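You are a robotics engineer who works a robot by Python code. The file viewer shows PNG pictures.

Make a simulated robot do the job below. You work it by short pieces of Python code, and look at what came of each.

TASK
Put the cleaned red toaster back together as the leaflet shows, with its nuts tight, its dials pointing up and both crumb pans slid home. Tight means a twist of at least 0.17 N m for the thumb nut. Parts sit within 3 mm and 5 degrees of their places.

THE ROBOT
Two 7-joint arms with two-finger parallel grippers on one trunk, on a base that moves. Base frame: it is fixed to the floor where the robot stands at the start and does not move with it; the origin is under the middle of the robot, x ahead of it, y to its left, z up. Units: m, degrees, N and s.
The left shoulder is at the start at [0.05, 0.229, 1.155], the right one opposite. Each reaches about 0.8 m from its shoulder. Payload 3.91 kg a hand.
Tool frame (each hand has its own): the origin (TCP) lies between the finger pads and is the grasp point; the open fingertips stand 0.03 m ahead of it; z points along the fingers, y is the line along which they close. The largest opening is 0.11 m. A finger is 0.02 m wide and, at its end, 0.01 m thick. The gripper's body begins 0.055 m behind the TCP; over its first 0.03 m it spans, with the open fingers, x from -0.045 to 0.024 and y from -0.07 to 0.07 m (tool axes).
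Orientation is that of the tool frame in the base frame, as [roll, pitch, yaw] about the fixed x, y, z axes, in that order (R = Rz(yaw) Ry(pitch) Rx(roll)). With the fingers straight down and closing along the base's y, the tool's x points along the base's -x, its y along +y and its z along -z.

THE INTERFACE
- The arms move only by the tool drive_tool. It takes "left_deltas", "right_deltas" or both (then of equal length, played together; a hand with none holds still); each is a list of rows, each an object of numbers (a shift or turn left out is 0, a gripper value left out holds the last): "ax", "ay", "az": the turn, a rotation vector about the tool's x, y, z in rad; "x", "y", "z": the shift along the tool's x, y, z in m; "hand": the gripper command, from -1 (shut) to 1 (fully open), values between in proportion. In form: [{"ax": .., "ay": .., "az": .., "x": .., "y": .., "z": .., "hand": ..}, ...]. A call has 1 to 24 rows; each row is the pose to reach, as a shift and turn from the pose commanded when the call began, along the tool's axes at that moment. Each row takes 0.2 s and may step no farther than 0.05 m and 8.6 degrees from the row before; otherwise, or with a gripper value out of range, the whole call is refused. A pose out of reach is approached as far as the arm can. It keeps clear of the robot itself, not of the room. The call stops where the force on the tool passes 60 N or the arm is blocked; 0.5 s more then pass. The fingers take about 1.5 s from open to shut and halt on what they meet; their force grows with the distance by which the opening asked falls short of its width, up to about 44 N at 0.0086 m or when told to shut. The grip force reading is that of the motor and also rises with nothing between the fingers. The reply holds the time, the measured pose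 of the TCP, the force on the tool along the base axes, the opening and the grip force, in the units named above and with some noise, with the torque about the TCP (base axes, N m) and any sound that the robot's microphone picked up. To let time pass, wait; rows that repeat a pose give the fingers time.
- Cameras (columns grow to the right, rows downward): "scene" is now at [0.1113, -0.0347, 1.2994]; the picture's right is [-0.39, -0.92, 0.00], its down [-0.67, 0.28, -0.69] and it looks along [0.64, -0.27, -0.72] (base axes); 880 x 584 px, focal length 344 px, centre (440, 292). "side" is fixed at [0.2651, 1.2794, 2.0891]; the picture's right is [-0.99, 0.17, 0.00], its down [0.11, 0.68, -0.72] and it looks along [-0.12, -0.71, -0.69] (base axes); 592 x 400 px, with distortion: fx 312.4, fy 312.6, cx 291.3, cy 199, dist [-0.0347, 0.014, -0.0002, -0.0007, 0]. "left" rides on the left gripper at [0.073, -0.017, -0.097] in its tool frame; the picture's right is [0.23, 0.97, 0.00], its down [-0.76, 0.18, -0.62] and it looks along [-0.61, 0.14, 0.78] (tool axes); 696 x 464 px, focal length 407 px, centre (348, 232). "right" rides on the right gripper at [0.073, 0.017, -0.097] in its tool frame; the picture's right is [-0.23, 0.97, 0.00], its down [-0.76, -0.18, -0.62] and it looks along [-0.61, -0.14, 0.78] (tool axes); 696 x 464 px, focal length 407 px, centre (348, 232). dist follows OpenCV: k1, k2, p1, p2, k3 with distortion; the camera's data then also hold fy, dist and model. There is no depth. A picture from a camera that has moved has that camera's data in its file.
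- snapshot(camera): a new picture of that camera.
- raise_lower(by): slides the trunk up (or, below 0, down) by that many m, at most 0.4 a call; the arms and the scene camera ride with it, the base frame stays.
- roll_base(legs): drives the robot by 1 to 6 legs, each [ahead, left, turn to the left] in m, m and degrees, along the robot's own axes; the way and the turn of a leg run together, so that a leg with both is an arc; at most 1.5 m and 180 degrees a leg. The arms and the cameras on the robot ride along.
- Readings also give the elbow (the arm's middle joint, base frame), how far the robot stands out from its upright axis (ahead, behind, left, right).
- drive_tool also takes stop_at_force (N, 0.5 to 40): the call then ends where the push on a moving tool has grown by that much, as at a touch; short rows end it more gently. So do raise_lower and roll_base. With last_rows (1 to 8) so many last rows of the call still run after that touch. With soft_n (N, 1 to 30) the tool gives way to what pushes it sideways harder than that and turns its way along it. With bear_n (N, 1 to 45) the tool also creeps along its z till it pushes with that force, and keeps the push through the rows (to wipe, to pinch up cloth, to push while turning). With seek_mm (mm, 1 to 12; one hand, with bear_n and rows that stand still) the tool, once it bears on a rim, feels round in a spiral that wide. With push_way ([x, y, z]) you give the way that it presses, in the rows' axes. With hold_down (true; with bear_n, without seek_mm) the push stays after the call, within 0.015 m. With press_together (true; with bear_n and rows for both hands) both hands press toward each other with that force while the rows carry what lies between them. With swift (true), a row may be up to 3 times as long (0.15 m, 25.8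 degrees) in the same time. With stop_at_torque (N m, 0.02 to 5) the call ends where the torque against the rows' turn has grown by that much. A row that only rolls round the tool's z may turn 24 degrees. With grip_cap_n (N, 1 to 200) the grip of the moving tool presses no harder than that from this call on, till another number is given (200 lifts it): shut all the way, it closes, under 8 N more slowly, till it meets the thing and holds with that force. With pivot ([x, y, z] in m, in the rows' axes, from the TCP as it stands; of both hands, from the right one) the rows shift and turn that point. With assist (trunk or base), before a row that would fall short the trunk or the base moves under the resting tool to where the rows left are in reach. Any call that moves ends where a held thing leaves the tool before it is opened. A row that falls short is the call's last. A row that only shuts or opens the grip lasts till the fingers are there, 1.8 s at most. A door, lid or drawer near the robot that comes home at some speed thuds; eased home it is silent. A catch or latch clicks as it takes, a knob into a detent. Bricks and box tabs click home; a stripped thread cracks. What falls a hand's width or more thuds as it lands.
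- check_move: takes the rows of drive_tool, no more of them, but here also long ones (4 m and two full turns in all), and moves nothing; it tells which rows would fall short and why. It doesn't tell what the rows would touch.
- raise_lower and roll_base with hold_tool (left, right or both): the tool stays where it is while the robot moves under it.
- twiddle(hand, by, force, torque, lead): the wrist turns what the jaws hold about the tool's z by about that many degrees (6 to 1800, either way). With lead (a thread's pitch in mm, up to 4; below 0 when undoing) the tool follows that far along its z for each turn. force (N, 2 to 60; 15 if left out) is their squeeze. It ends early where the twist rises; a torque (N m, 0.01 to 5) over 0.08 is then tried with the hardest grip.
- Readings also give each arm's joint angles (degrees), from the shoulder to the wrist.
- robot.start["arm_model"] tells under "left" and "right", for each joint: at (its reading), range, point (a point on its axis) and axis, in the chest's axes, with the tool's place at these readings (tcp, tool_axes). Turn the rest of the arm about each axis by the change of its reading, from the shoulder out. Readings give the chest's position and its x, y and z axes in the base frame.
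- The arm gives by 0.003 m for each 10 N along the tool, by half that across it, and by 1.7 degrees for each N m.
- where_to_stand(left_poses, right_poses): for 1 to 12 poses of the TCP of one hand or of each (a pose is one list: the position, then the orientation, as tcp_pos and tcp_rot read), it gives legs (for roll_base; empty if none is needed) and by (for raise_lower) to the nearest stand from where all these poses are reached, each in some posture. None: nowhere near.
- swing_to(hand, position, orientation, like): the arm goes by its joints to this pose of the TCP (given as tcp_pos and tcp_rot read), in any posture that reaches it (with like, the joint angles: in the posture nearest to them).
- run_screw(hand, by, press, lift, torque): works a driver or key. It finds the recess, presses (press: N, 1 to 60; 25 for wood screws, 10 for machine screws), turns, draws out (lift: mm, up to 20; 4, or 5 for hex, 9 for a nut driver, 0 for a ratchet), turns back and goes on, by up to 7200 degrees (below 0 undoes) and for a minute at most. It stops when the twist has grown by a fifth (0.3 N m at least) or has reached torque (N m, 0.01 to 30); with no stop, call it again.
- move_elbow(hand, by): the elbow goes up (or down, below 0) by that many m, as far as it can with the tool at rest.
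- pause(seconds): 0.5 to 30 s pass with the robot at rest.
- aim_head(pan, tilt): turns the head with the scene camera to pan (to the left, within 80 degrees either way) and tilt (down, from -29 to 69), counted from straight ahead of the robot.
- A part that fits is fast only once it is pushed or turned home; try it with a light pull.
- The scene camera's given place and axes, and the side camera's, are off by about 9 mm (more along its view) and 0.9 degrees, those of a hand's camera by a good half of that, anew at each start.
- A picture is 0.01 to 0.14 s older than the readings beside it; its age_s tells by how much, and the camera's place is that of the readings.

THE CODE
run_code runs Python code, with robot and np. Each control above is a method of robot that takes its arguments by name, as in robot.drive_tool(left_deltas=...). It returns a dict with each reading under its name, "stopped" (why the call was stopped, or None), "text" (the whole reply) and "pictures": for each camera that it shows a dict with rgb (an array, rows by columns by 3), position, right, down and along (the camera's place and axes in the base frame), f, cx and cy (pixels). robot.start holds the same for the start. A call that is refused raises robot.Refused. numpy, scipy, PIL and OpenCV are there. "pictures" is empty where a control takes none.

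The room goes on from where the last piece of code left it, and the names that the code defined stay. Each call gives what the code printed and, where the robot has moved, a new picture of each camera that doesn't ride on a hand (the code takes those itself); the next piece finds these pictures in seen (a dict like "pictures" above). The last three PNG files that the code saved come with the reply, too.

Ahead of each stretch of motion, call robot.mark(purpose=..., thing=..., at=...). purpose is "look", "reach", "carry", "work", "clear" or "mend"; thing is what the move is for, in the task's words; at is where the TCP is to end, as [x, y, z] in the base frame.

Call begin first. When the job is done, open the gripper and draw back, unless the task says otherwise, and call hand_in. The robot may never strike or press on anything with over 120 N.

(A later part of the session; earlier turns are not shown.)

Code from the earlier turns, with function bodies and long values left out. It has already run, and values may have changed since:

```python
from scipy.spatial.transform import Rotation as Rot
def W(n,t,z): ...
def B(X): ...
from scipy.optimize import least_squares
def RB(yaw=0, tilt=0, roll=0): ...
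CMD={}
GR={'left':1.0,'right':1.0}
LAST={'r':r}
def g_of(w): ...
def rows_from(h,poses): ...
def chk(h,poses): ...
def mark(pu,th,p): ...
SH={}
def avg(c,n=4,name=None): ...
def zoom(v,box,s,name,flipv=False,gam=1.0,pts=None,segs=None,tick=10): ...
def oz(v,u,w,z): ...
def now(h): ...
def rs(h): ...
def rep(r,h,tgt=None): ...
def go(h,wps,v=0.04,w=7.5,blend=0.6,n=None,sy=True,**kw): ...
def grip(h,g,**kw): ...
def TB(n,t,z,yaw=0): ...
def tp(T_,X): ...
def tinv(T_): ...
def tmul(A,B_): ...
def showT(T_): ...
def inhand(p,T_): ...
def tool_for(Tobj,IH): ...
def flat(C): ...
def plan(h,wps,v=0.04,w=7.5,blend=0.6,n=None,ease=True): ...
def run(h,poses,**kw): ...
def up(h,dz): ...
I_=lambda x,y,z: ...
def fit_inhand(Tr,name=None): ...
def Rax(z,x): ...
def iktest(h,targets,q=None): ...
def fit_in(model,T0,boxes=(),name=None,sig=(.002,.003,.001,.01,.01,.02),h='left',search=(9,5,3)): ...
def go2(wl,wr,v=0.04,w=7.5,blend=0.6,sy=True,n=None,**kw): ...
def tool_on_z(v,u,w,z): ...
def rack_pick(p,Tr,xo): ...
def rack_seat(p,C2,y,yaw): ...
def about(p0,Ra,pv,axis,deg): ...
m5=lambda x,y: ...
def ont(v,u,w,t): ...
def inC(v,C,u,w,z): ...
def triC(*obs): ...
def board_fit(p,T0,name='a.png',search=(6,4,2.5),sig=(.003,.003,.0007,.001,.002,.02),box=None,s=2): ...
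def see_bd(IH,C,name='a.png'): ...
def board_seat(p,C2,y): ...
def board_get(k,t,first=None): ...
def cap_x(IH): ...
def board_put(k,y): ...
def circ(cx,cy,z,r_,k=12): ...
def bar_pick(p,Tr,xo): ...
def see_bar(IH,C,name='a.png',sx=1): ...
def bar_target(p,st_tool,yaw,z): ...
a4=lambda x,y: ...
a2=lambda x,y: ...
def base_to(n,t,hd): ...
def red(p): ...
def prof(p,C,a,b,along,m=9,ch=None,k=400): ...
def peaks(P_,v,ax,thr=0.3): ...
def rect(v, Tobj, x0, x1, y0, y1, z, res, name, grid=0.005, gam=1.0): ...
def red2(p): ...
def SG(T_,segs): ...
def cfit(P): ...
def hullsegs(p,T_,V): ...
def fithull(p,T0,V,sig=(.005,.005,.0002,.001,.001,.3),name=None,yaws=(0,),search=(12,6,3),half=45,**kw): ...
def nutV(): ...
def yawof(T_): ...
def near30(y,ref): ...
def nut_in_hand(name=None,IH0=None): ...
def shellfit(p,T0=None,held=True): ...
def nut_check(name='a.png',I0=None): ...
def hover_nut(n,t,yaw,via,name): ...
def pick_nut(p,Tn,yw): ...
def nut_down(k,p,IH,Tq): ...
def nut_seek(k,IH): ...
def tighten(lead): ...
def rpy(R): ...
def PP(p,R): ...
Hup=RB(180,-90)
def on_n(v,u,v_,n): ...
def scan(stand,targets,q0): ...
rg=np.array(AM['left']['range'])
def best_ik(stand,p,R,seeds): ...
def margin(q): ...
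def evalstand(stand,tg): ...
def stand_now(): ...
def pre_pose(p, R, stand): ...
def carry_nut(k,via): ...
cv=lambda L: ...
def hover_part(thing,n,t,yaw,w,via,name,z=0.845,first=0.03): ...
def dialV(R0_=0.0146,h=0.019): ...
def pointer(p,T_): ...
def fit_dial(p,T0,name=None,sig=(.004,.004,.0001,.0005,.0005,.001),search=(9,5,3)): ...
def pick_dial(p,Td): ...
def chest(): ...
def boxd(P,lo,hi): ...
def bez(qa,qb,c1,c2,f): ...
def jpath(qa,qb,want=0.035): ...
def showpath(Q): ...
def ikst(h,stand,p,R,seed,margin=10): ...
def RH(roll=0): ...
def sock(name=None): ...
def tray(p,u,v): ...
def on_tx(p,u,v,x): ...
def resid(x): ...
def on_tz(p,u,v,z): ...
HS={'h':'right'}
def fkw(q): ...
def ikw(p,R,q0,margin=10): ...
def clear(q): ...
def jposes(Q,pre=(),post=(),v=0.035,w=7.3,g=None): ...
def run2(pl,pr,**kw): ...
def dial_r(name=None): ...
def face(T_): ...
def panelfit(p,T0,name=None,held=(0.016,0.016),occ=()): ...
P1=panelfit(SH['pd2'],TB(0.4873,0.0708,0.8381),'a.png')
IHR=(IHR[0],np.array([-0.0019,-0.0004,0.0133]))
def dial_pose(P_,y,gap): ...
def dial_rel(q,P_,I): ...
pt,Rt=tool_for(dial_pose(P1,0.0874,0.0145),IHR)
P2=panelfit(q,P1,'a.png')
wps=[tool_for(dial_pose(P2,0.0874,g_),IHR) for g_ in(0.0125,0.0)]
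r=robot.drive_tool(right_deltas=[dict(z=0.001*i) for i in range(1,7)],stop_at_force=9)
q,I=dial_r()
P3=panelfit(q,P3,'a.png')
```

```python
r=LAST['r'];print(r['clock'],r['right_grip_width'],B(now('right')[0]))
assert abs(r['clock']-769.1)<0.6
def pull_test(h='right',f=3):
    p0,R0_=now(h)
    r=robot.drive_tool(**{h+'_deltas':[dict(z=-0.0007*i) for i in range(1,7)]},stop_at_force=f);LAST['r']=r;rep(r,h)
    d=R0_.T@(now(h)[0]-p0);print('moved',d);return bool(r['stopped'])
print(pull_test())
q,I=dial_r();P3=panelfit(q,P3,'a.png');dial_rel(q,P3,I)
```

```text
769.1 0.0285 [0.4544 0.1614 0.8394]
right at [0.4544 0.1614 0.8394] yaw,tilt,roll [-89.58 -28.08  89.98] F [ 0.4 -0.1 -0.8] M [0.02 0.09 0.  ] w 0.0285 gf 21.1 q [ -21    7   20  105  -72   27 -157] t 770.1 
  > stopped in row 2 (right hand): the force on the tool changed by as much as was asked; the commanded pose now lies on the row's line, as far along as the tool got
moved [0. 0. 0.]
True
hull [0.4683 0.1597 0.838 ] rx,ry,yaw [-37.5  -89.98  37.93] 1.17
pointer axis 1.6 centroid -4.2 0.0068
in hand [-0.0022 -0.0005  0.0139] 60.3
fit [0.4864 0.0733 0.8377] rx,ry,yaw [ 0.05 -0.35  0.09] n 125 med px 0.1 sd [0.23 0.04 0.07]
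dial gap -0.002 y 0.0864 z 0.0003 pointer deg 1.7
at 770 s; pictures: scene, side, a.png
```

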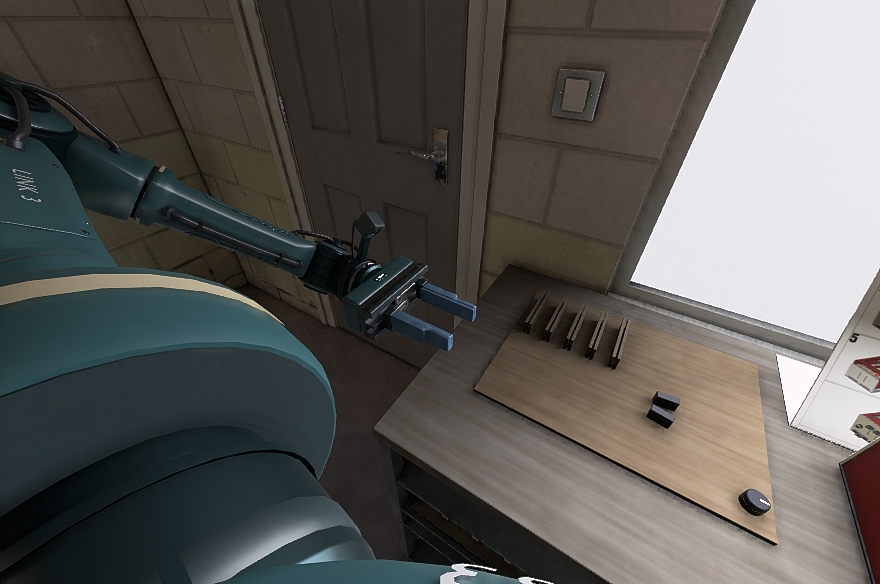

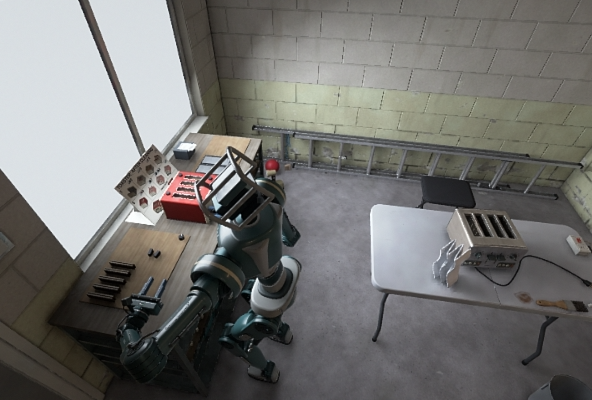

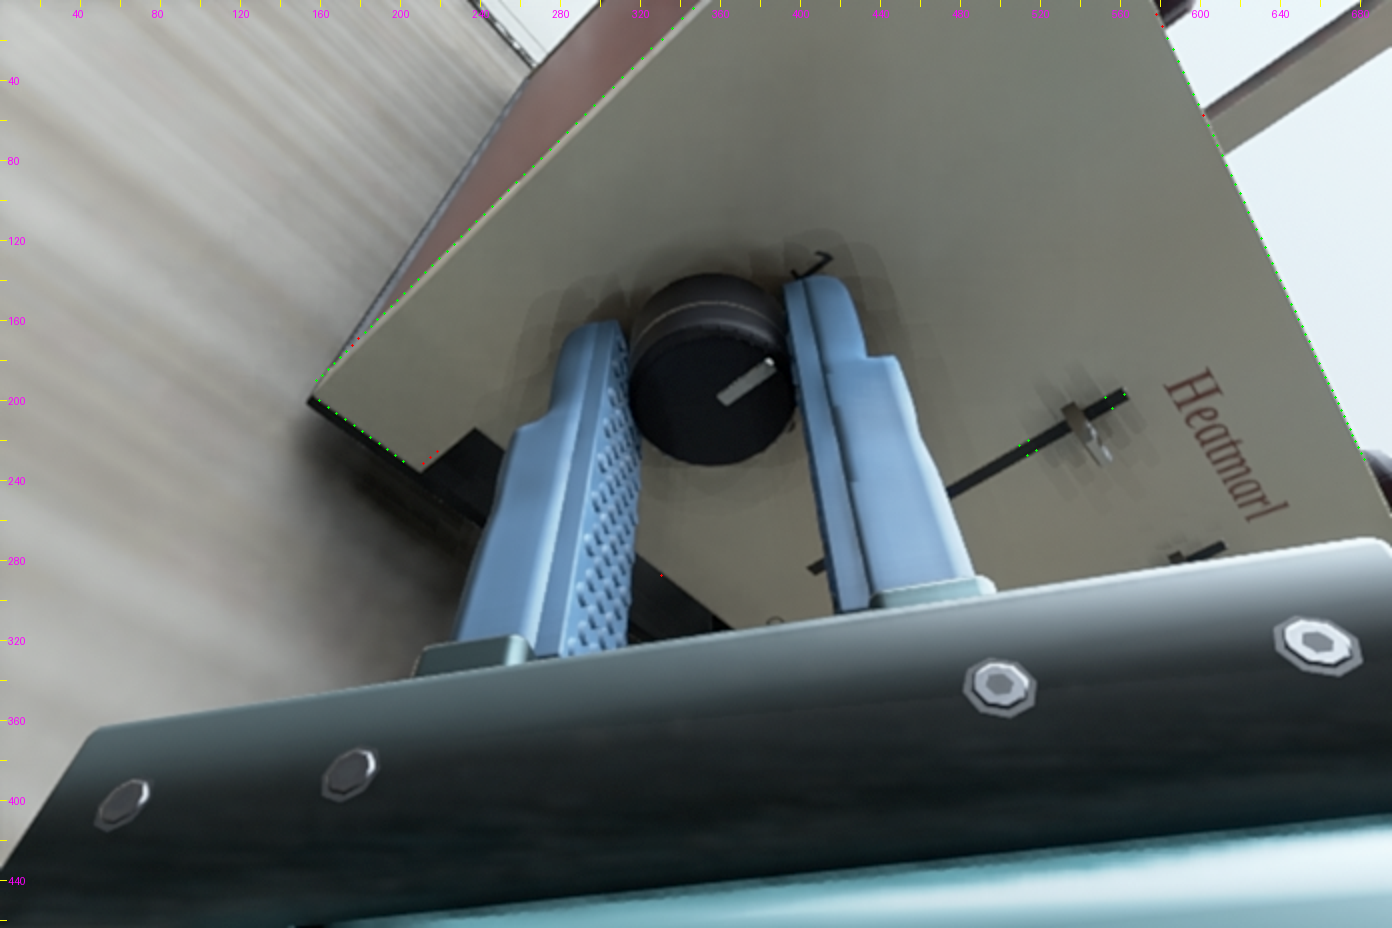

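```python
def boxV(a,b,h): return np.array([(x,y,z) for x in(-a,a) for y in(-b,b) for z in(0,-h)])
# knob 1 corners in 'n1': near bottom edge, near top edge, far top edge
for nm,L,z in [('bot',[(314.5,210),(384,218)],0.769),('topn',[(312.5,238.5),(387,247.3)],0.789),('topf',[(309.3,260),(383,268)],0.789),('2bot',[(297.5,260),(356.3,277.3)],0.769),('2topn',[(293.5,285),(357,303.5)],0.789),('2topf',[(285.7,305),(348,322.5)],0.789)]:
    P=[oz('n1',u,v,z) for u,v in L];print(nm,np.round(P,4).tolist(),round(np.linalg.norm(P[0]-P[1]),4),round(np.degrees(np.arctan2(*(P[0]-P[1])[[1,0]])),1))
qv=[70,20,-90,60,-90,70,0];qh=[-20,20,0,105,-72,27,-100]
for stand in [(0.10,0.50,12,1.16),(0.10,0.45,20,1.16),(0.09,0.55,15,1.16),(0.06,0.52,20,1.16)]:
    print(stand)
    for nm,p_,R_,s_ in [('dial1',(0.594,0.325,0.80),RB(130),qv),('knob1',(0.712,0.452,0.80),RB(180),qv),('knob1hi',(0.712,0.452,0.87),RB(180),qv),('dR',(0.455,-0.016,0.839),RH(-42),qh),('dR0',(0.40,-0.016,0.839),RH(-42),qh),('lL',(0.455,0.099,0.883),Hup,qh),('lL0',(0.40,0.099,0.883),Hup,qh)]:
        q,e,clr,el=ikst('right',stand,p_,R_,s_);print(f'  {nm:8s}{e:.4f}',np.round(q),round(clr,2),np.round(el,2))
```

```text
bot [[0.7139, 0.4683, 0.769], [0.7173, 0.4337, 0.769]] 0.0348 95.6
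topn [[0.7123, 0.4675, 0.789], [0.7152, 0.433, 0.789]] 0.0347 94.9
topf [[0.6989, 0.4666, 0.789], [0.7022, 0.431, 0.789]] 0.0357 95.3
2bot [[0.679, 0.4712, 0.769], [0.6739, 0.4369, 0.769]] 0.0346 81.4
2topn [[0.6803, 0.4714, 0.789], [0.6745, 0.437, 0.789]] 0.0349 80.5
2topf [[0.6645, 0.4731, 0.789], [0.6584, 0.438, 0.789]] 0.0356 80.2
(0.1, 0.5, 12, 1.16)
  dial1   0.0000 [  64.   53.  -86.   97. -108.   75.  107.] 0.52 [0.42 0.09 1.07]
  knob1   0.0000 [ 74.  20. -93.  51. -97.  74.  45.] 0.46 [0.49 0.26 1.08]
  knob1hi 0.0000 [ 80.  23. -92.  59. -95.  81.  48.] 0.47 [0.5  0.24 1.11]
  dR      0.0000 [ -32.    8.   58.   94.  -52.   45. -142.] 0.3 [0.06 0.2  0.89]
  dR0     0.0000 [ -37.    4.   61.   95.  -47.   50. -145.] 0.3 [0.03 0.21 0.91]
  lL      0.0000 [-43.  -2.  44. 120. -55.  27. -99.] 0.28 [0.   0.24 0.92]
  lL0     0.0000 [ -48.   -9.   49.  121.  -49.   36. -104.] 0.26 [-0.03  0.28  0.94]
(0.1, 0.45, 20, 1.16)
  dial1   0.0000 [  62.   58.  -86.  103. -109.   74.  117.] 0.51 [0.46 0.07 1.08]
  knob1   0.0000 [ 73.  26. -93.  58. -98.  74.  53.] 0.48 [0.52 0.23 1.08]
  knob1hi 0.0000 [ 80.  30. -91.  65. -95.  81.  56.] 0.49 [0.53 0.22 1.11]
  dR      0.0000 [ -35.   -4.   64.  101.  -51.   45. -144.] 0.26 [0.06 0.2  0.9 ]
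  dR0     0.0000 [ -40.   -9.   67.  101.  -47.   52. -147.] 0.24 [0.03 0.21 0.92]
  lL      0.0000 [ -48.  -13.   45.  125.  -47.   26. -110.] 0.24 [0.   0.23 0.95]
  lL0     0.0178 [ -56.  -13.   44.  122.  -29.   34. -125.] 0.26 [-0.02  0.22  0.98]
(0.09, 0.55, 15, 1.16)
  dial1   0.0000 [  65.   64.  -88.   98. -104.   71.  101.] 0.53 [0.4  0.12 1.09]
  knob1   0.0000 [ 73.  31. -92.  58. -96.  73.  43.] 0.49 [0.49 0.27 1.08]
  knob1hi 0.0000 [ 80.  35. -91.  65. -95.  80.  46.] 0.5 [0.49 0.25 1.11]
  dR      0.0000 [ -32.   15.   62.   82.  -46.   49. -145.] 0.34 [0.08 0.21 0.9 ]
  dR0     0.0000 [ -35.   10.   68.   84.  -47.   56. -144.] 0.32 [0.05 0.23 0.91]
  lL      0.0000 [-42.   3.  52. 112. -49.  31. -99.] 0.3 [0.01 0.26 0.92]
  lL0     0.0000 [ -46.   -4.   57.  113.  -45.   39. -102.] 0.28 [-0.01  0.29  0.94]
(0.06, 0.52, 20, 1.16)
  dial1   0.0000 [  65.   64.  -89.   95. -103.   70.  102.] 0.53 [0.41 0.11 1.1 ]
  knob1   0.0000 [ 73.  31. -92.  51. -95.  73.  41.] 0.49 [0.48 0.28 1.08]
  knob1hi 0.0000 [ 80.  35. -91.  59. -94.  80.  44.] 0.5 [0.49 0.26 1.11]
  dR      0.0000 [ -36.   12.   61.   86.  -41.   43. -148.] 0.33 [0.06 0.19 0.91]
  dR0     0.0000 [ -40.    6.   65.   88.  -40.   49. -149.] 0.31 [0.03 0.21 0.92]
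  lL      0.0000 [-42.  -1.  52. 114. -50.  27. -99.] 0.28 [0.   0.24 0.92]
  lL0     0.0000 [ -46.   -9.   57.  116.  -46.   35. -103.] 0.26 [-0.03  0.28  0.94]
at 770 s; pictures: none, as the robot has not moved
```

```python
q0=np.array(LAST['r']['right_joint angles']);rs('right');p0,Ra=CMD['right']
pa=p0+Ra@np.array([0,0,-0.045]);qa,e=ikw(pa,Ra,q0,margin=6);print(np.round(qa),e)
for yw in(0,-15,-30):
    qb,e=ikw(W(0.594,0.325,0.875),RB(yw),[70,20,-90,70,-95,72,-140],margin=6);print(yw,np.round(qb),e)
    for seed in([-20,20,20,100,-72,27,0],[-10,60,-33,100,-93,-38,50]):
        qc,e=ikw(W(0.40,-0.016,0.839),RH(88-yw),seed);print('    mount',np.round(qc),round(e,4))
```

```text
[ -28.    4.   24.  110.  -68.   31. -160.] 4.157965978969038e-07
0 [  80.   28.  -91.   75.  -97.   82. -141.] 3.0581272342269934e-07
    mount [-17.  24.  36.  83. -55.  46. -11.] 0.0
    mount [ -14.   78.  -39.   83. -110.  -55.   94.] 0.0
-15 [  79.   28.  -91.   75.  -98.   82. -126.] 6.759196760725497e-07
    mount [-17.  24.  36.  83. -54.  46.   3.] 0.0
    mount [ -14.   78.  -40.   83. -110.  -55.  109.] 0.0
-30 [  79.   28.  -90.   75.  -98.   82. -111.] 1.1353125485379288e-06
    mount [-18.  26.  34.  83. -51.  44.  17.] 0.0
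    mount [ -13.   78.  -41.   83. -110.  -55.  124.] 0.0
at 770 s; pictures: none, as the robot has not moved
```

```python
qb,e=ikw(W(0.594,0.325,0.875),RB(0),[70,20,-90,70,-95,72,-140],margin=6)
def jpath(qa,qb,want=0.035):
    fs=np.linspace(0,1,15)[1:-1];ca=np.minimum(clear(qa),want);cb=np.minimum(clear(qb),want)
    def res(x):
        c1=qa+(qb-qa)/3+x[:7];c2=qa+(qb-qa)*2/3+x[7:];o=[x/60];P=[]
        for f in fs:
            q=bez(qa,qb,c1,c2,f);need=np.minimum(want,np.minimum(ca+0.25*f,cb+0.25*(1-f)))
            o.append(np.maximum(need-clear(q),0).ravel()*150);o.append(np.maximum(np.maximum(rg[:,0]+8-q,q-rg[:,1]+8),0)*0.5);P.append(fkw(q)[0])
        o.append(np.diff(np.array([fkw(qa)[0]]+P+[fkw(qb)[0]]),axis=0).ravel()*12)
        return np.concatenate(o)
    s=least_squares(res,np.zeros(14),x_scale=10,max_nfev=25);x=s.x
    return lambda f: bez(qa,qb,qa+(qb-qa)/3+x[:7],qa+(qb-qa)*2/3+x[7:],f)
Q=jpath(qa,qb);showpath(Q)
GRs=GR['right'];GR['right']=g_of(0.044)
poses=jposes(Q,pre=[(pa,None)],post=[(W(0.594,0.325,0.845),RB(0))],v=0.035,w=7.3);print(len(poses));cc=chk('right',poses);GR['right']=GRs
```

```text
0.0 [0.409 0.161 0.839] z [ 1.    0.01 -0.  ] q [ -28.    4.   24.  110.  -68.   31. -160.] clr [0.006 0.005 0.041]
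0.1 [0.411 0.261 0.9  ] z [0.88 0.46 0.04] q [ -28.   13.   18.  119.  -71.   46. -156.] clr [0.048 0.041 0.083]
0.2 [0.4   0.336 0.927] z [ 0.65  0.76 -0.  ] q [ -24.   20.   10.  123.  -75.   56. -152.] clr [0.087 0.062 0.112]
0.3 [0.396 0.38  0.933] z [ 0.43  0.9  -0.1 ] q [ -15.   26.    2.  123.  -78.   64. -150.] clr [0.097 0.07  0.115]
0.4 [0.409 0.401 0.929] z [ 0.26  0.94 -0.24] q [  -3.   31.   -8.  120.  -82.   69. -148.] clr [0.062 0.073 0.125]
0.5 [0.44  0.409 0.922] z [ 0.16  0.91 -0.39] q [  11.   34.  -19.  114.  -85.   72. -146.] clr [0.035 0.08  0.149]
0.6 [0.482 0.407 0.917] z [ 0.12  0.83 -0.55] q [  26.   36.  -30.  106.  -89.   74. -145.] clr [0.04  0.08  0.182]
0.7 [0.526 0.398 0.913] z [ 0.1  0.7 -0.7] q [  42.   36.  -44.   98.  -92.   75. -144.] clr [0.05  0.072 0.217]
0.8 [0.564 0.382 0.907] z [ 0.09  0.53 -0.84] q [  56.   35.  -58.   89.  -94.   77. -144.] clr [0.062 0.062 0.249]
0.9 [0.589 0.358 0.895] z [ 0.07  0.3  -0.95] q [  69.   32.  -74.   82.  -96.   78. -142.] clr [0.052 0.047 0.257]
1.0 [0.594 0.325 0.875] z [ 0. -0. -1.] q [  80.   28.  -91.   75.  -97.   82. -141.] clr [0.039 0.025 0.254]
27
check: every row is in reach
at 770 s; pictures: scene, side
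```

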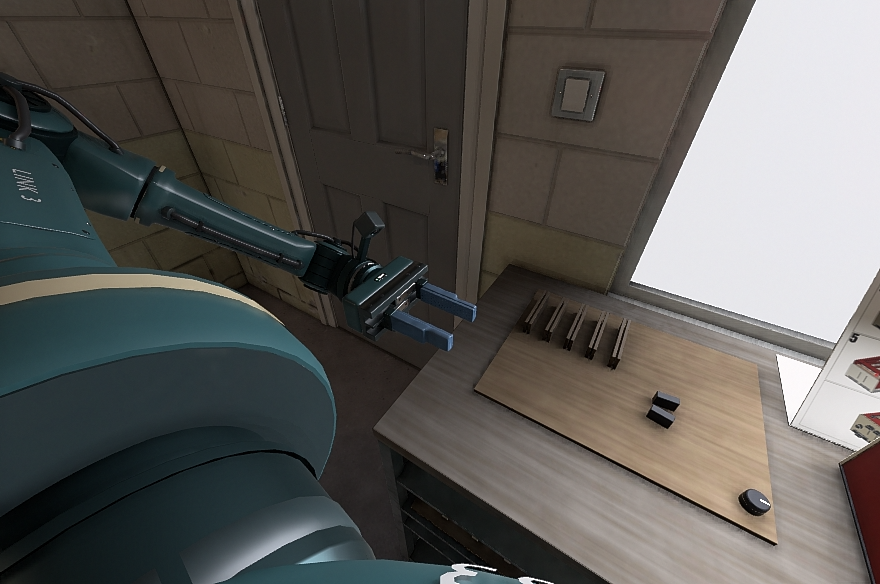

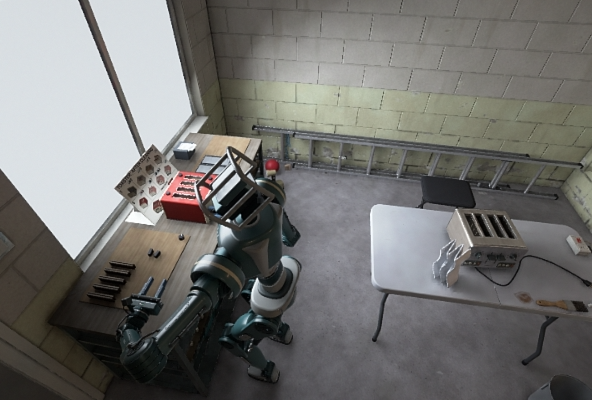

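```python
mark('clear','dial',pa)
r=grip('right',g_of(0.044))
mark('reach','dial',W(0.594,0.325,0.80))
rs('right');poses=jposes(Q,pre=[(pa,None)],post=[(W(0.594,0.325,0.845),RB(0))],v=0.035,w=7.3)
r=run('right',poses);print(B(np.array(r['right_elbow'])))
p=avg('right',3,'d1');zoom(p,(0,0,696,464),2,'a.png',tick=20,gam=0.8)
Td=fit_dial(p,TB(0.594,0.325,0.789),'b.png',search=(14,7,3));print(showT(Td))
```

```text
right at [0.4552 0.1612 0.8409] yaw,tilt,roll [-89.55 -28.07  90.1 ] F [-0.1  0.1 -0.3] M [-0.01 -0.03  0.  ] w 0.0446 gf 0.0 q [ -21    7   20  106  -72   27 -157] t 770.6 
right at [0.5939 0.3246 0.8454] yaw,tilt,roll [-0.01  0.15 -0.19] F [-0.3  0.2  0.7] M [ 0.02 -0.02 -0.04] w 0.0446 gf 0.0 q [  56   21  -56   74 -126   98 -149] t 776.9 err [-0.1 -0.4  0.4]
[0.3273 0.1872 1.0084]
hull [0.5948 0.324  0.7892] rx,ry,yaw [ 0.    0.01 -0.  ] 1.12
pointer axis -92.0 centroid -88.5 0.0074
[0.5948 0.324  0.7892] rx,ry,yaw [ -0.01   0.   -92.01]
at 777 s; pictures: scene, side, a.png, b.png
```

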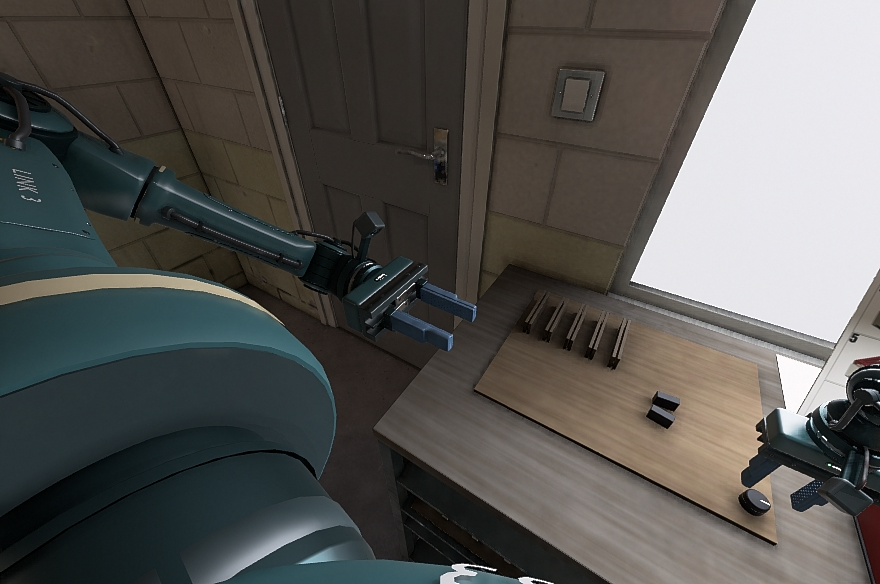

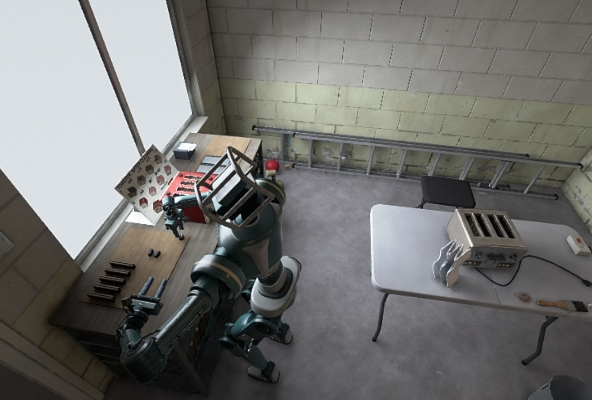

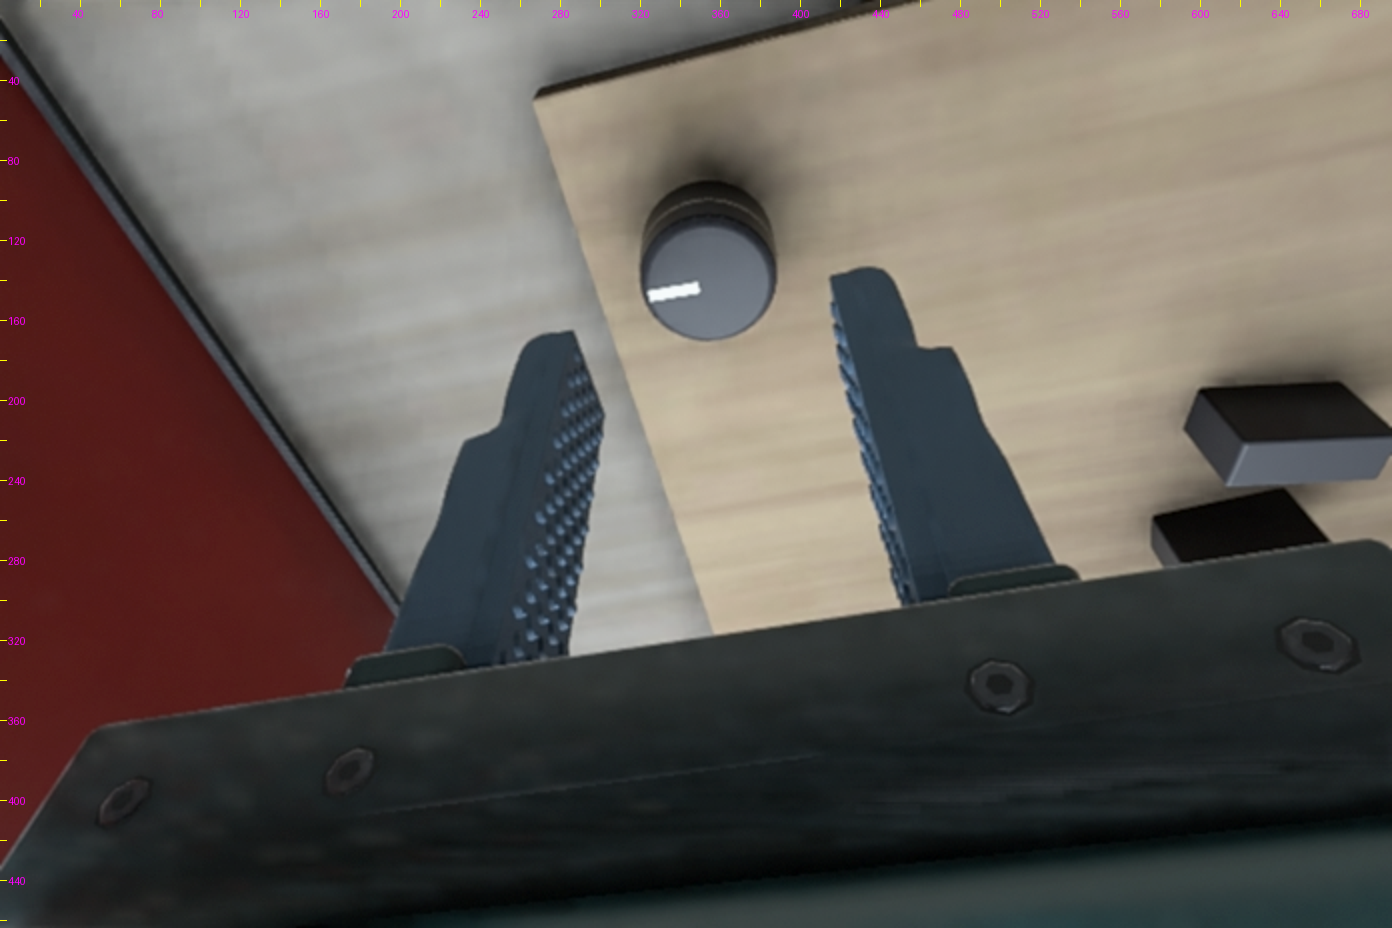

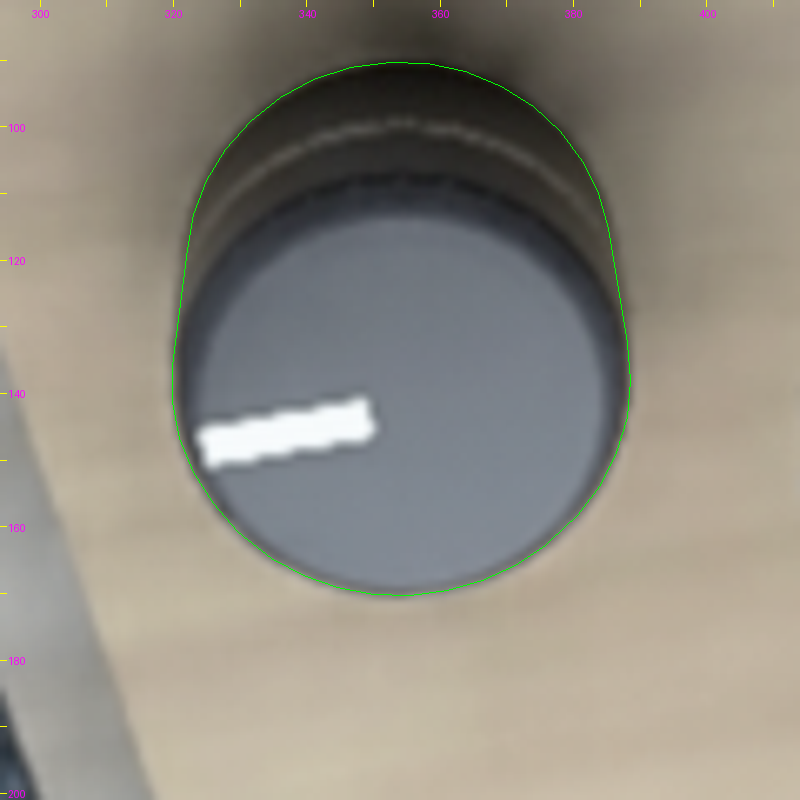

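```python
BI=np.array([-0.0016,-0.0004,0])
p=SH['d1'];CMD['right']=(p['tcp'],p['R']);R=RB(0);c=B(Td[1]-R@BI)
r=go('right',[(W(c[0],c[1],0.822),R),(W(c[0],c[1],0.8005),None)],v=0.012,sy=False,stop_at_force=2.5)
q=avg('right',2,'g');T_=fit_dial(q,Td);d=inhand(q,T_)[1]-BI;print('offset',d)
assert max(abs(d[:2]))<0.004
sh=dict(x=float(d[0]),y=float(d[1]),z=float(np.clip(d[2]-0.0118,-0.001,0.0015)))
r=robot.drive_tool(right_deltas=[dict(sh,hand=g_of(0.036)),dict(sh,hand=-1)],grip_cap_n=20);LAST['r']=r;GR['right']=-1;rep(r,'right')
q=avg('right',3,'g');T_=fit_dial(q,T_,'a.png');IHR=inhand(q,T_);print('in hand',IHR[1])
mark('carry','dial',W(0.455,-0.016,0.839))
r=go('right',[(now('right')[0]+[0,0,0.02],None)],v=0.012)
q,I=dial_r('b.png')
```

```text
right at [0.5931 0.325  0.8   ] yaw,tilt,roll [ 0.08 -0.12  0.21] F [-0.2 -0.7 -0.1] M [ 0.03 -0.01 -0.02] w 0.0446 gf 0.0 q [  53   20  -58   69 -127   91 -151] t 779.2 err [-0.   0.7 -0.5]
hull [0.5948 0.3257 0.7894] rx,ry,yaw [ -0.01   0.   -92.01] 0.94
pointer axis 0.3 centroid 5.0 0.0074
offset [-0.0001  0.001   0.0106]
right at [0.594  0.3261 0.8005] yaw,tilt,roll [ 0.14 -0.23  0.22] F [ 0.7 -0.1  1. ] M [ 0.03  0.04 -0.01] w 0.0291 gf 17.3 q [  53   20  -58   69 -127   92 -151] t 780.5 
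hull [0.595  0.326  0.7894] rx,ry,yaw [ -0.01   0.   -91.75] 0.78
pointer axis -0.1 centroid 4.7 0.0073
in hand [-0.001  -0.0001  0.0111]
right at [0.5935 0.3264 0.8217] yaw,tilt,roll [ 0.07 -0.14  0.21] F [ 0.1 -0.1 -0.1] M [-0.   -0.02  0.01] w 0.0291 gf 17.0 q [  55   21  -58   71 -126   94 -150] t 781.5 err [-0.5  0.3  1.1]
hull [0.5946 0.3262 0.8103] rx,ry,yaw [  0.08  -0.   -91.96] 1.32
pointer axis -0.1 centroid 4.6 0.0072
in hand [-0.0012 -0.0002  0.0114] -87.9
at 781 s; pictures: scene, side, a.png, b.png
```

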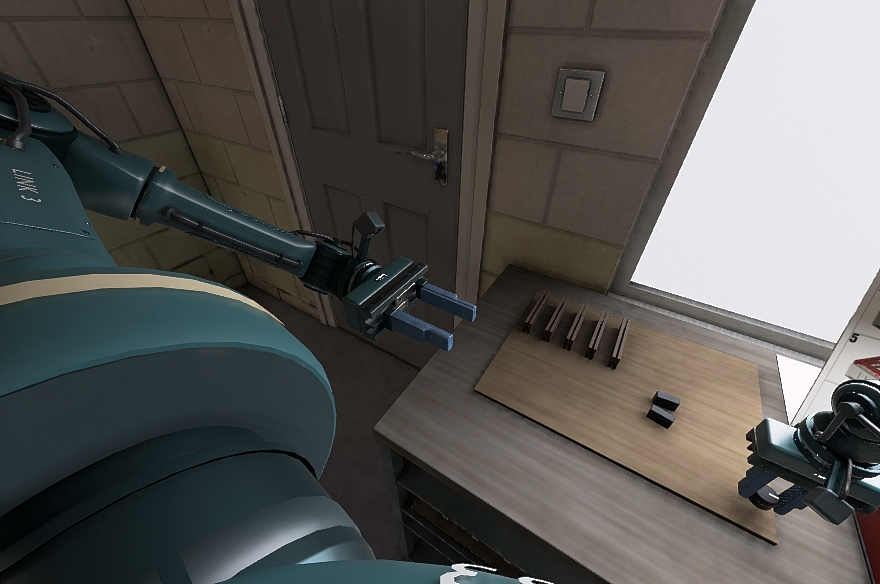

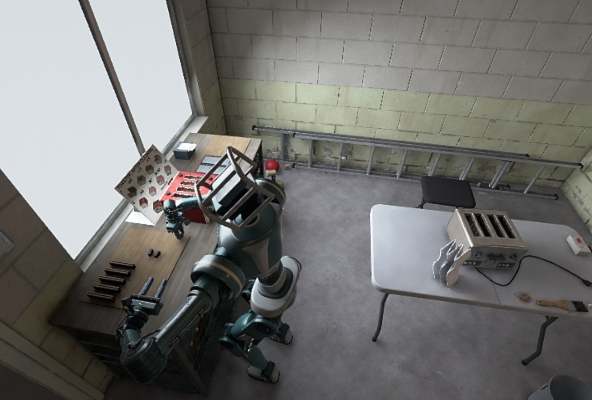

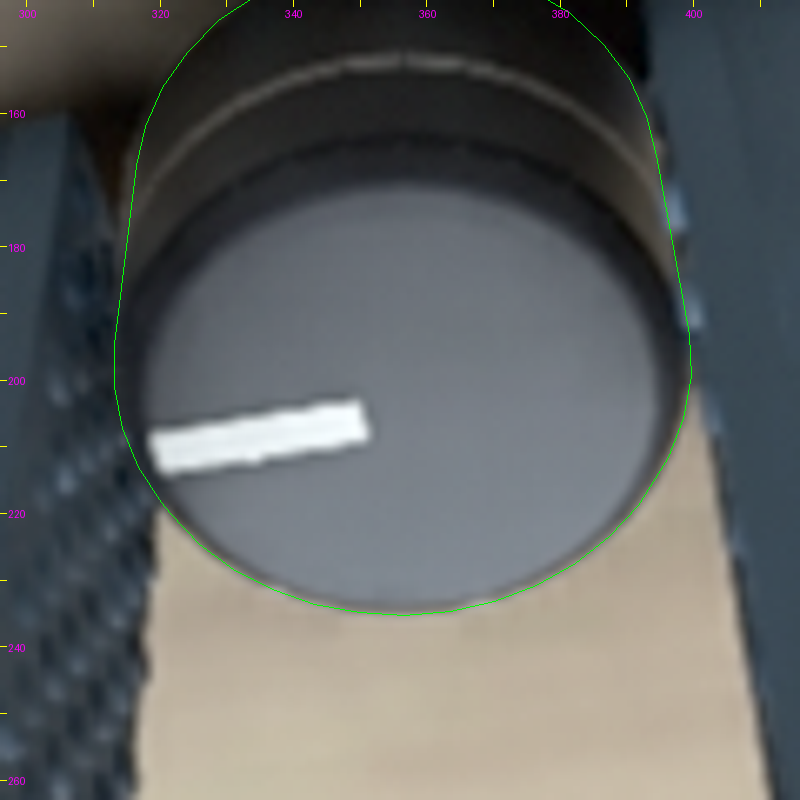

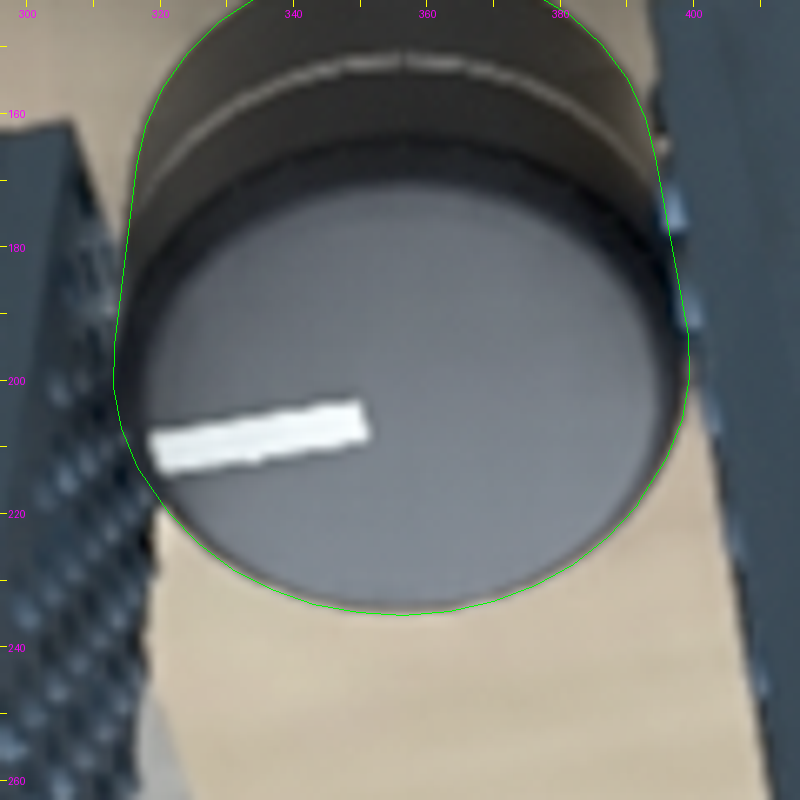

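```python
IHR=(I[0],(I[1]+IHR[1])/2)
q0=np.array(LAST['r']['right_joint angles'])
qa,e=ikw(W(0.585,0.33,0.85),RB(0),q0,margin=6)
qb,e=ikw(W(0.402,-0.016,0.839),RH(87.9),[-17,24,36,83,-55,46,-11]);print(np.round(qa),np.round(qb),e)
Q=jpath(qa,qb,0.04);showpath(Q)
rs('right');poses=jposes(Q,pre=[(W(0.588,0.329,0.845),None)],v=0.03,w=6.8);print(len(poses));cc=chk('right',poses)
print(np.degrees(np.linalg.norm(Rot.from_matrix(CMD['right'][1].T@poses[-1][1]).as_rotvec())))
```

```text
[  56.   22.  -57.   76. -125.   98. -147.] [-16.  24.  36.  83. -55.  46. -11.] 2.9954703125416907e-08
0.0 [0.585 0.33  0.85 ] z [-0.  0. -1.] q [  56.   22.  -57.   76. -125.   98. -147.] clr [ 0.043 -0.     0.217]
0.1 [0.544 0.36  0.876] z [ 0.    0.24 -0.97] q [  48.   26.  -47.   90. -117.   99. -133.] clr [0.055 0.027 0.215]
0.2 [0.495 0.374 0.891] z [-0.03  0.46 -0.89] q [  37.   29.  -35.  101. -109.  100. -119.] clr [0.057 0.044 0.202]
0.3 [0.448 0.374 0.898] z [-0.06  0.66 -0.75] q [  24.   31.  -23.  108. -100.   98. -104.] clr [0.056 0.055 0.186]
0.4 [0.408 0.362 0.901] z [-0.03  0.81 -0.59] q [ 11.  32. -11. 113. -91.  96. -90.] clr [0.038 0.063 0.171]
0.5 [0.381 0.337 0.902] z [ 0.06  0.91 -0.42] q [ -2.  32.   1. 114. -82.  92. -77.] clr [0.039 0.07  0.162]
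0.6 [0.368 0.298 0.899] z [ 0.24  0.93 -0.27] q [-13.  31.  12. 113. -73.  87. -63.] clr [0.047 0.071 0.162]
0.7 [0.367 0.241 0.893] z [ 0.49  0.86 -0.16] q [-21.  30.  22. 109. -66.  79. -50.] clr [0.074 0.052 0.16 ]
0.8 [0.372 0.165 0.881] z [ 0.74  0.67 -0.09] q [-25.  28.  29. 102. -60.  70. -36.] clr [0.05  0.05  0.157]
0.9 [0.382 0.074 0.863] z [ 0.93  0.36 -0.04] q [-24.  26.  34.  94. -56.  59. -24.] clr [0.035 0.036 0.148]
1.0 [ 0.402 -0.016  0.839] z [ 1. -0. -0.] q [-16.  24.  36.  83. -55.  46. -11.] clr [0.013 0.006 0.135]
40
check: right hand would fall short: row 18, 19, 20, 21, 22, 23, 24 (row 18: joint 4, 5, 7 at its end (1 is at the shoulder); short by 0.011 m and 111.0 degrees; another posture of the arm reaches the last pose; with assist the robot looks for a place from which the rows are in reach)
121.3834965049805
at 781 s; pictures: scene, side
```

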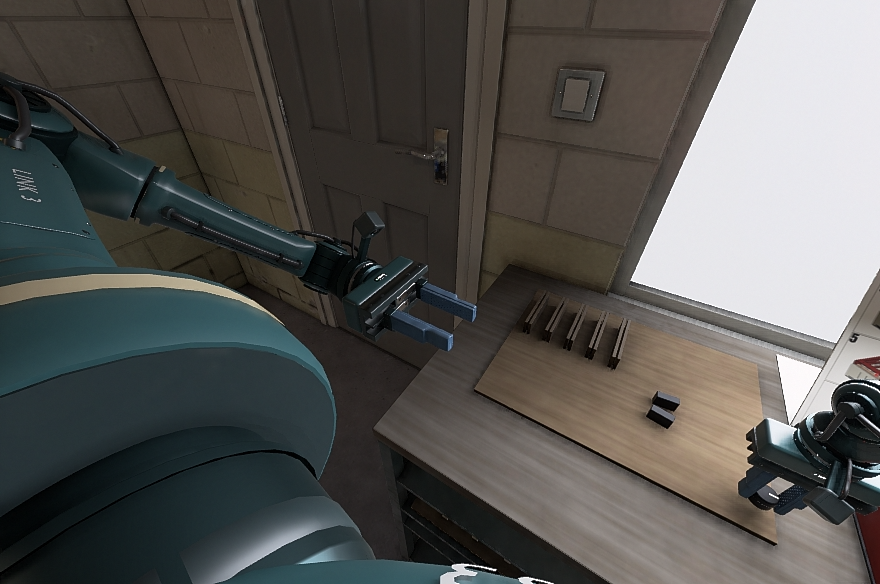

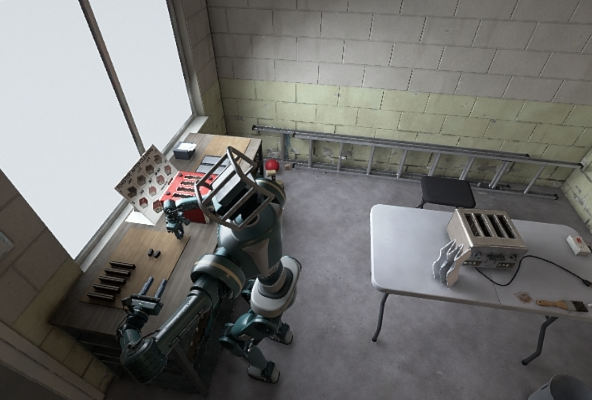

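```python
from scipy.spatial.transform import Slerp
def slerp(Ra,Rb,f): return Ra@Rot.from_rotvec(f*Rot.from_matrix(Ra.T@Rb).as_rotvec()).as_matrix()
def simulate(poses,every=2):
    q=np.array(LAST['r'][HS['h']+'_joint angles'])
    for i,(p_,R_,g_) in enumerate(poses):
        q,e=ikw(p_,R_,q,margin=4)
        if i%every==0 or i==len(poses)-1: print(i,B(p_).round(3),np.round(q),round(e,4),clear(q).min(1).round(3))
Ra=RB(0);Rb=RH(87.9)
wps=[(W(0.575,0.33,0.86),Ra),(W(0.50,0.325,0.89),slerp(Ra,Rb,0.2)),(W(0.405,0.27,0.89),slerp(Ra,Rb,0.5)),(W(0.385,0.13,0.87),slerp(Ra,Rb,0.8)),(W(0.402,-0.016,0.839),Rb)]
rs('right');poses=plan('right',wps,v=0.03,w=6.5);print(len(poses));simulate(poses);cc=chk('right',poses)
```

```text
24
0 [0.587 0.328 0.836] [  55.   22.  -57.   75. -125.   96. -148.] 0.0 [ 0.041 -0.014  0.214]
2 [0.554 0.329 0.868] [  54.   28.  -58.   91. -127.  101. -144.] 0.0 [0.048 0.019 0.228]
4 [0.515 0.326 0.884] [  53.   34.  -62.  107. -134.  103. -142.] 0.0 [0.061 0.035 0.197]
6 [0.48  0.313 0.89 ] [  51.   40.  -67.  121. -143.  104. -142.] 0.0 [0.062 0.043 0.158]
8 [0.447 0.294 0.89 ] [  49.   48.  -73.  132. -156.  102. -144.] 0.0 [0.053 0.046 0.113]
10 [0.414 0.275 0.89 ] [  92.   47. -131.  140. -160.   91. -117.] 0.0027 [0.043 0.048 0.08 ]
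12 [0.4   0.235 0.885] [ 101.   43. -143.  140. -160.   91. -115.] 0.0395 [0.022 0.052 0.086]
14 [0.393 0.186 0.878] [  33.   86.  -63.  140. -160.   61. -168.] 0.0826 [0.016 0.066 0.173]
16 [0.386 0.138 0.871] [   6.   97.  -38.  134. -160.   44. -168.] 0.1144 [0.014 0.069 0.219]
18 [0.39  0.083 0.86 ] [   6.  101.  -41.  124. -160.   26. -168.] 0.1416 [0.003 0.063 0.279]
20 [0.397 0.026 0.848] [   1.  102.  -39.  109. -160.    8. -168.] 0.1676 [-0.009  0.054  0.309]
22 [ 0.402 -0.015  0.839] [  -8.   99.  -32.   95. -160.   -9. -168.] 0.1856 [-0.017  0.047  0.312]
23 [ 0.402 -0.016  0.839] [  -9.   99.  -31.   95. -160.   -9. -168.] 0.1862 [-0.018  0.047  0.312]
check: right hand would fall short: row 12, 13, 14, 15, 16, 17, 18, 19, 20, 21, 22, 23, 24 (row 12: joint 3, 4, 5 at its end (1 is at the shoulder); short by 0.008 m and 3.0 degrees; another posture of the arm reaches the last pose; with assist the robot looks for a place from which the rows are in reach)
at 781 s; pictures: scene, side
```

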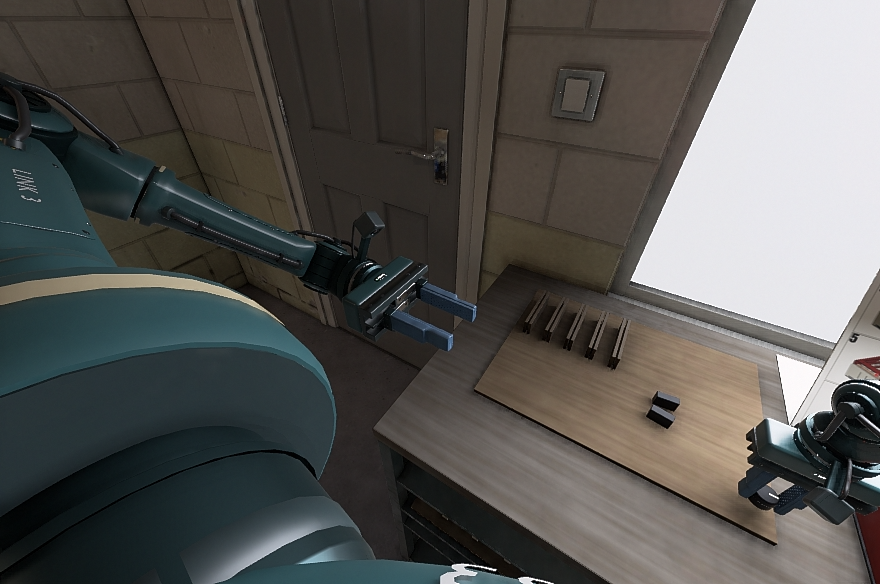

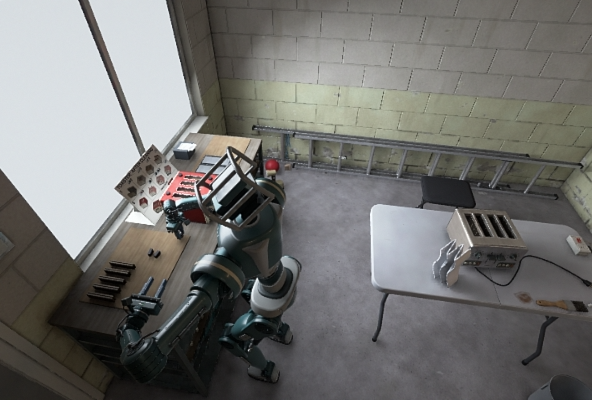

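```python
def chk2(h,poses):
    idx=np.unique(np.round(np.linspace(0,len(poses)-1,min(24,len(poses)))).astype(int));rows=rows_from(h,[poses[i] for i in idx]);prev=np.zeros(3)
    for r_ in rows:
        v=np.array([r_['ax'],r_['ay'],r_['az']]);a=np.linalg.norm(v)
        if a>1e-6:
            alt=v*(1-2*np.pi/a)
            if np.linalg.norm(alt-prev)<np.linalg.norm(v-prev): v=alt
        r_['ax'],r_['ay'],r_['az']=map(float,v);prev=v
    c=robot.check_move(**{h+'_deltas':rows});print('check:',c['text']);return c
rs('right');poses=jposes(Q,pre=[(W(0.588,0.329,0.845),None)],v=0.032,w=7.3);print(len(poses));cc=chk2('right',poses);simulate(poses,4)
```

```text
37
check: every row is in reach
0 [0.589 0.329 0.838] [  56.   22.  -57.   74. -125.   96. -149.] 0.0 [ 0.041 -0.012  0.214]
4 [0.517 0.369 0.885] [  44.   29.  -43.   96. -111.   98. -125.] 0.0 [0.057 0.037 0.215]
8 [0.452 0.374 0.897] [  29.   35.  -30.  108.  -97.   93. -105.] 0.0 [0.058 0.054 0.187]
12 [0.405 0.359 0.901] [ 12.  41. -17. 113. -84.  86. -89.] 0.0 [0.038 0.064 0.17 ]
16 [0.378 0.33  0.902] [ -5.  43.  -4. 114. -72.  79. -77.] 0.0 [0.036 0.071 0.163]
20 [0.367 0.283 0.898] [-19.  43.   8. 112. -62.  73. -64.] 0.0 [0.056 0.063 0.188]
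24 [0.368 0.218 0.889] [-28.  40.  18. 107. -54.  67. -51.] 0.0 [0.067 0.049 0.203]
28 [0.376 0.133 0.875] [-31.  36.  25.  99. -47.  58. -39.] 0.0 [0.045 0.049 0.193]
32 [0.388 0.04  0.855] [-28.  33.  28.  90. -40.  47. -28.] 0.0 [0.028 0.026 0.18 ]
36 [ 0.402 -0.016  0.839] [-22.  32.  28.  83. -37.  39. -21.] 0.0 [0.013 0.006 0.17 ]
at 781 s; pictures: scene, side
```

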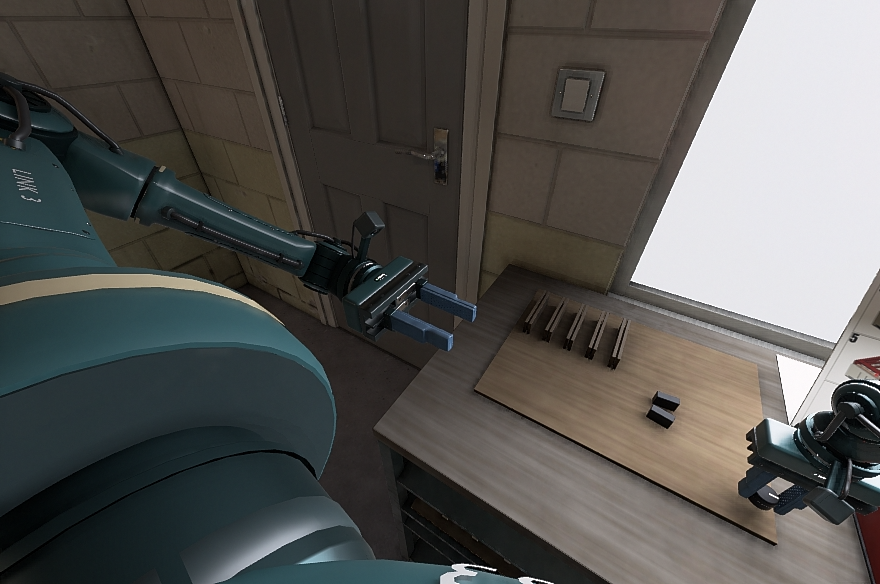

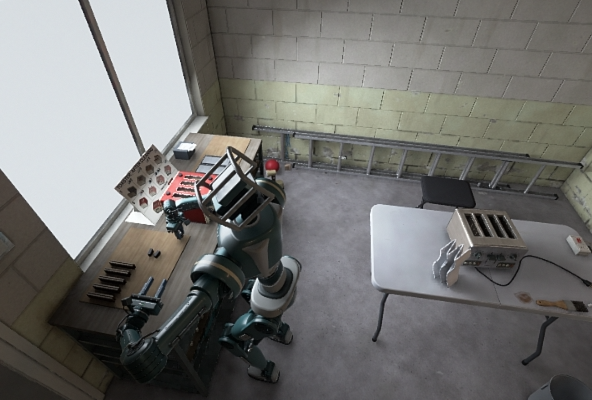

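```python
print(len(poses), B(poses[-1][0]) if len(poses[-1])>=2 else poses[-1])
r=run('right',poses)
rep(r) if r is not None else None
q=avg('right',3,'r_d2a.png')
print(B(q['tcp']))
```

```text
37 [ 0.402 -0.016  0.839]
right at [ 0.4012 -0.015   0.8387] yaw,tilt,roll [ 89.88  -2.03 -90.42] F [-0.9  0.6 -0.5] M [ 0.02 -0.02  0.01] w 0.0291 gf 16.8 q [-22  30  29  83 -38  40 -21] t 789.7 err [-0.8  1.  -0.3]
Traceback (most recent call last):
  File "code173", line 3, in <module>
    rep(r) if r is not None else None
    ~~~^^^
TypeError: rep() missing 1 required positional argument: 'h'
at 790 s; pictures: scene, side
```

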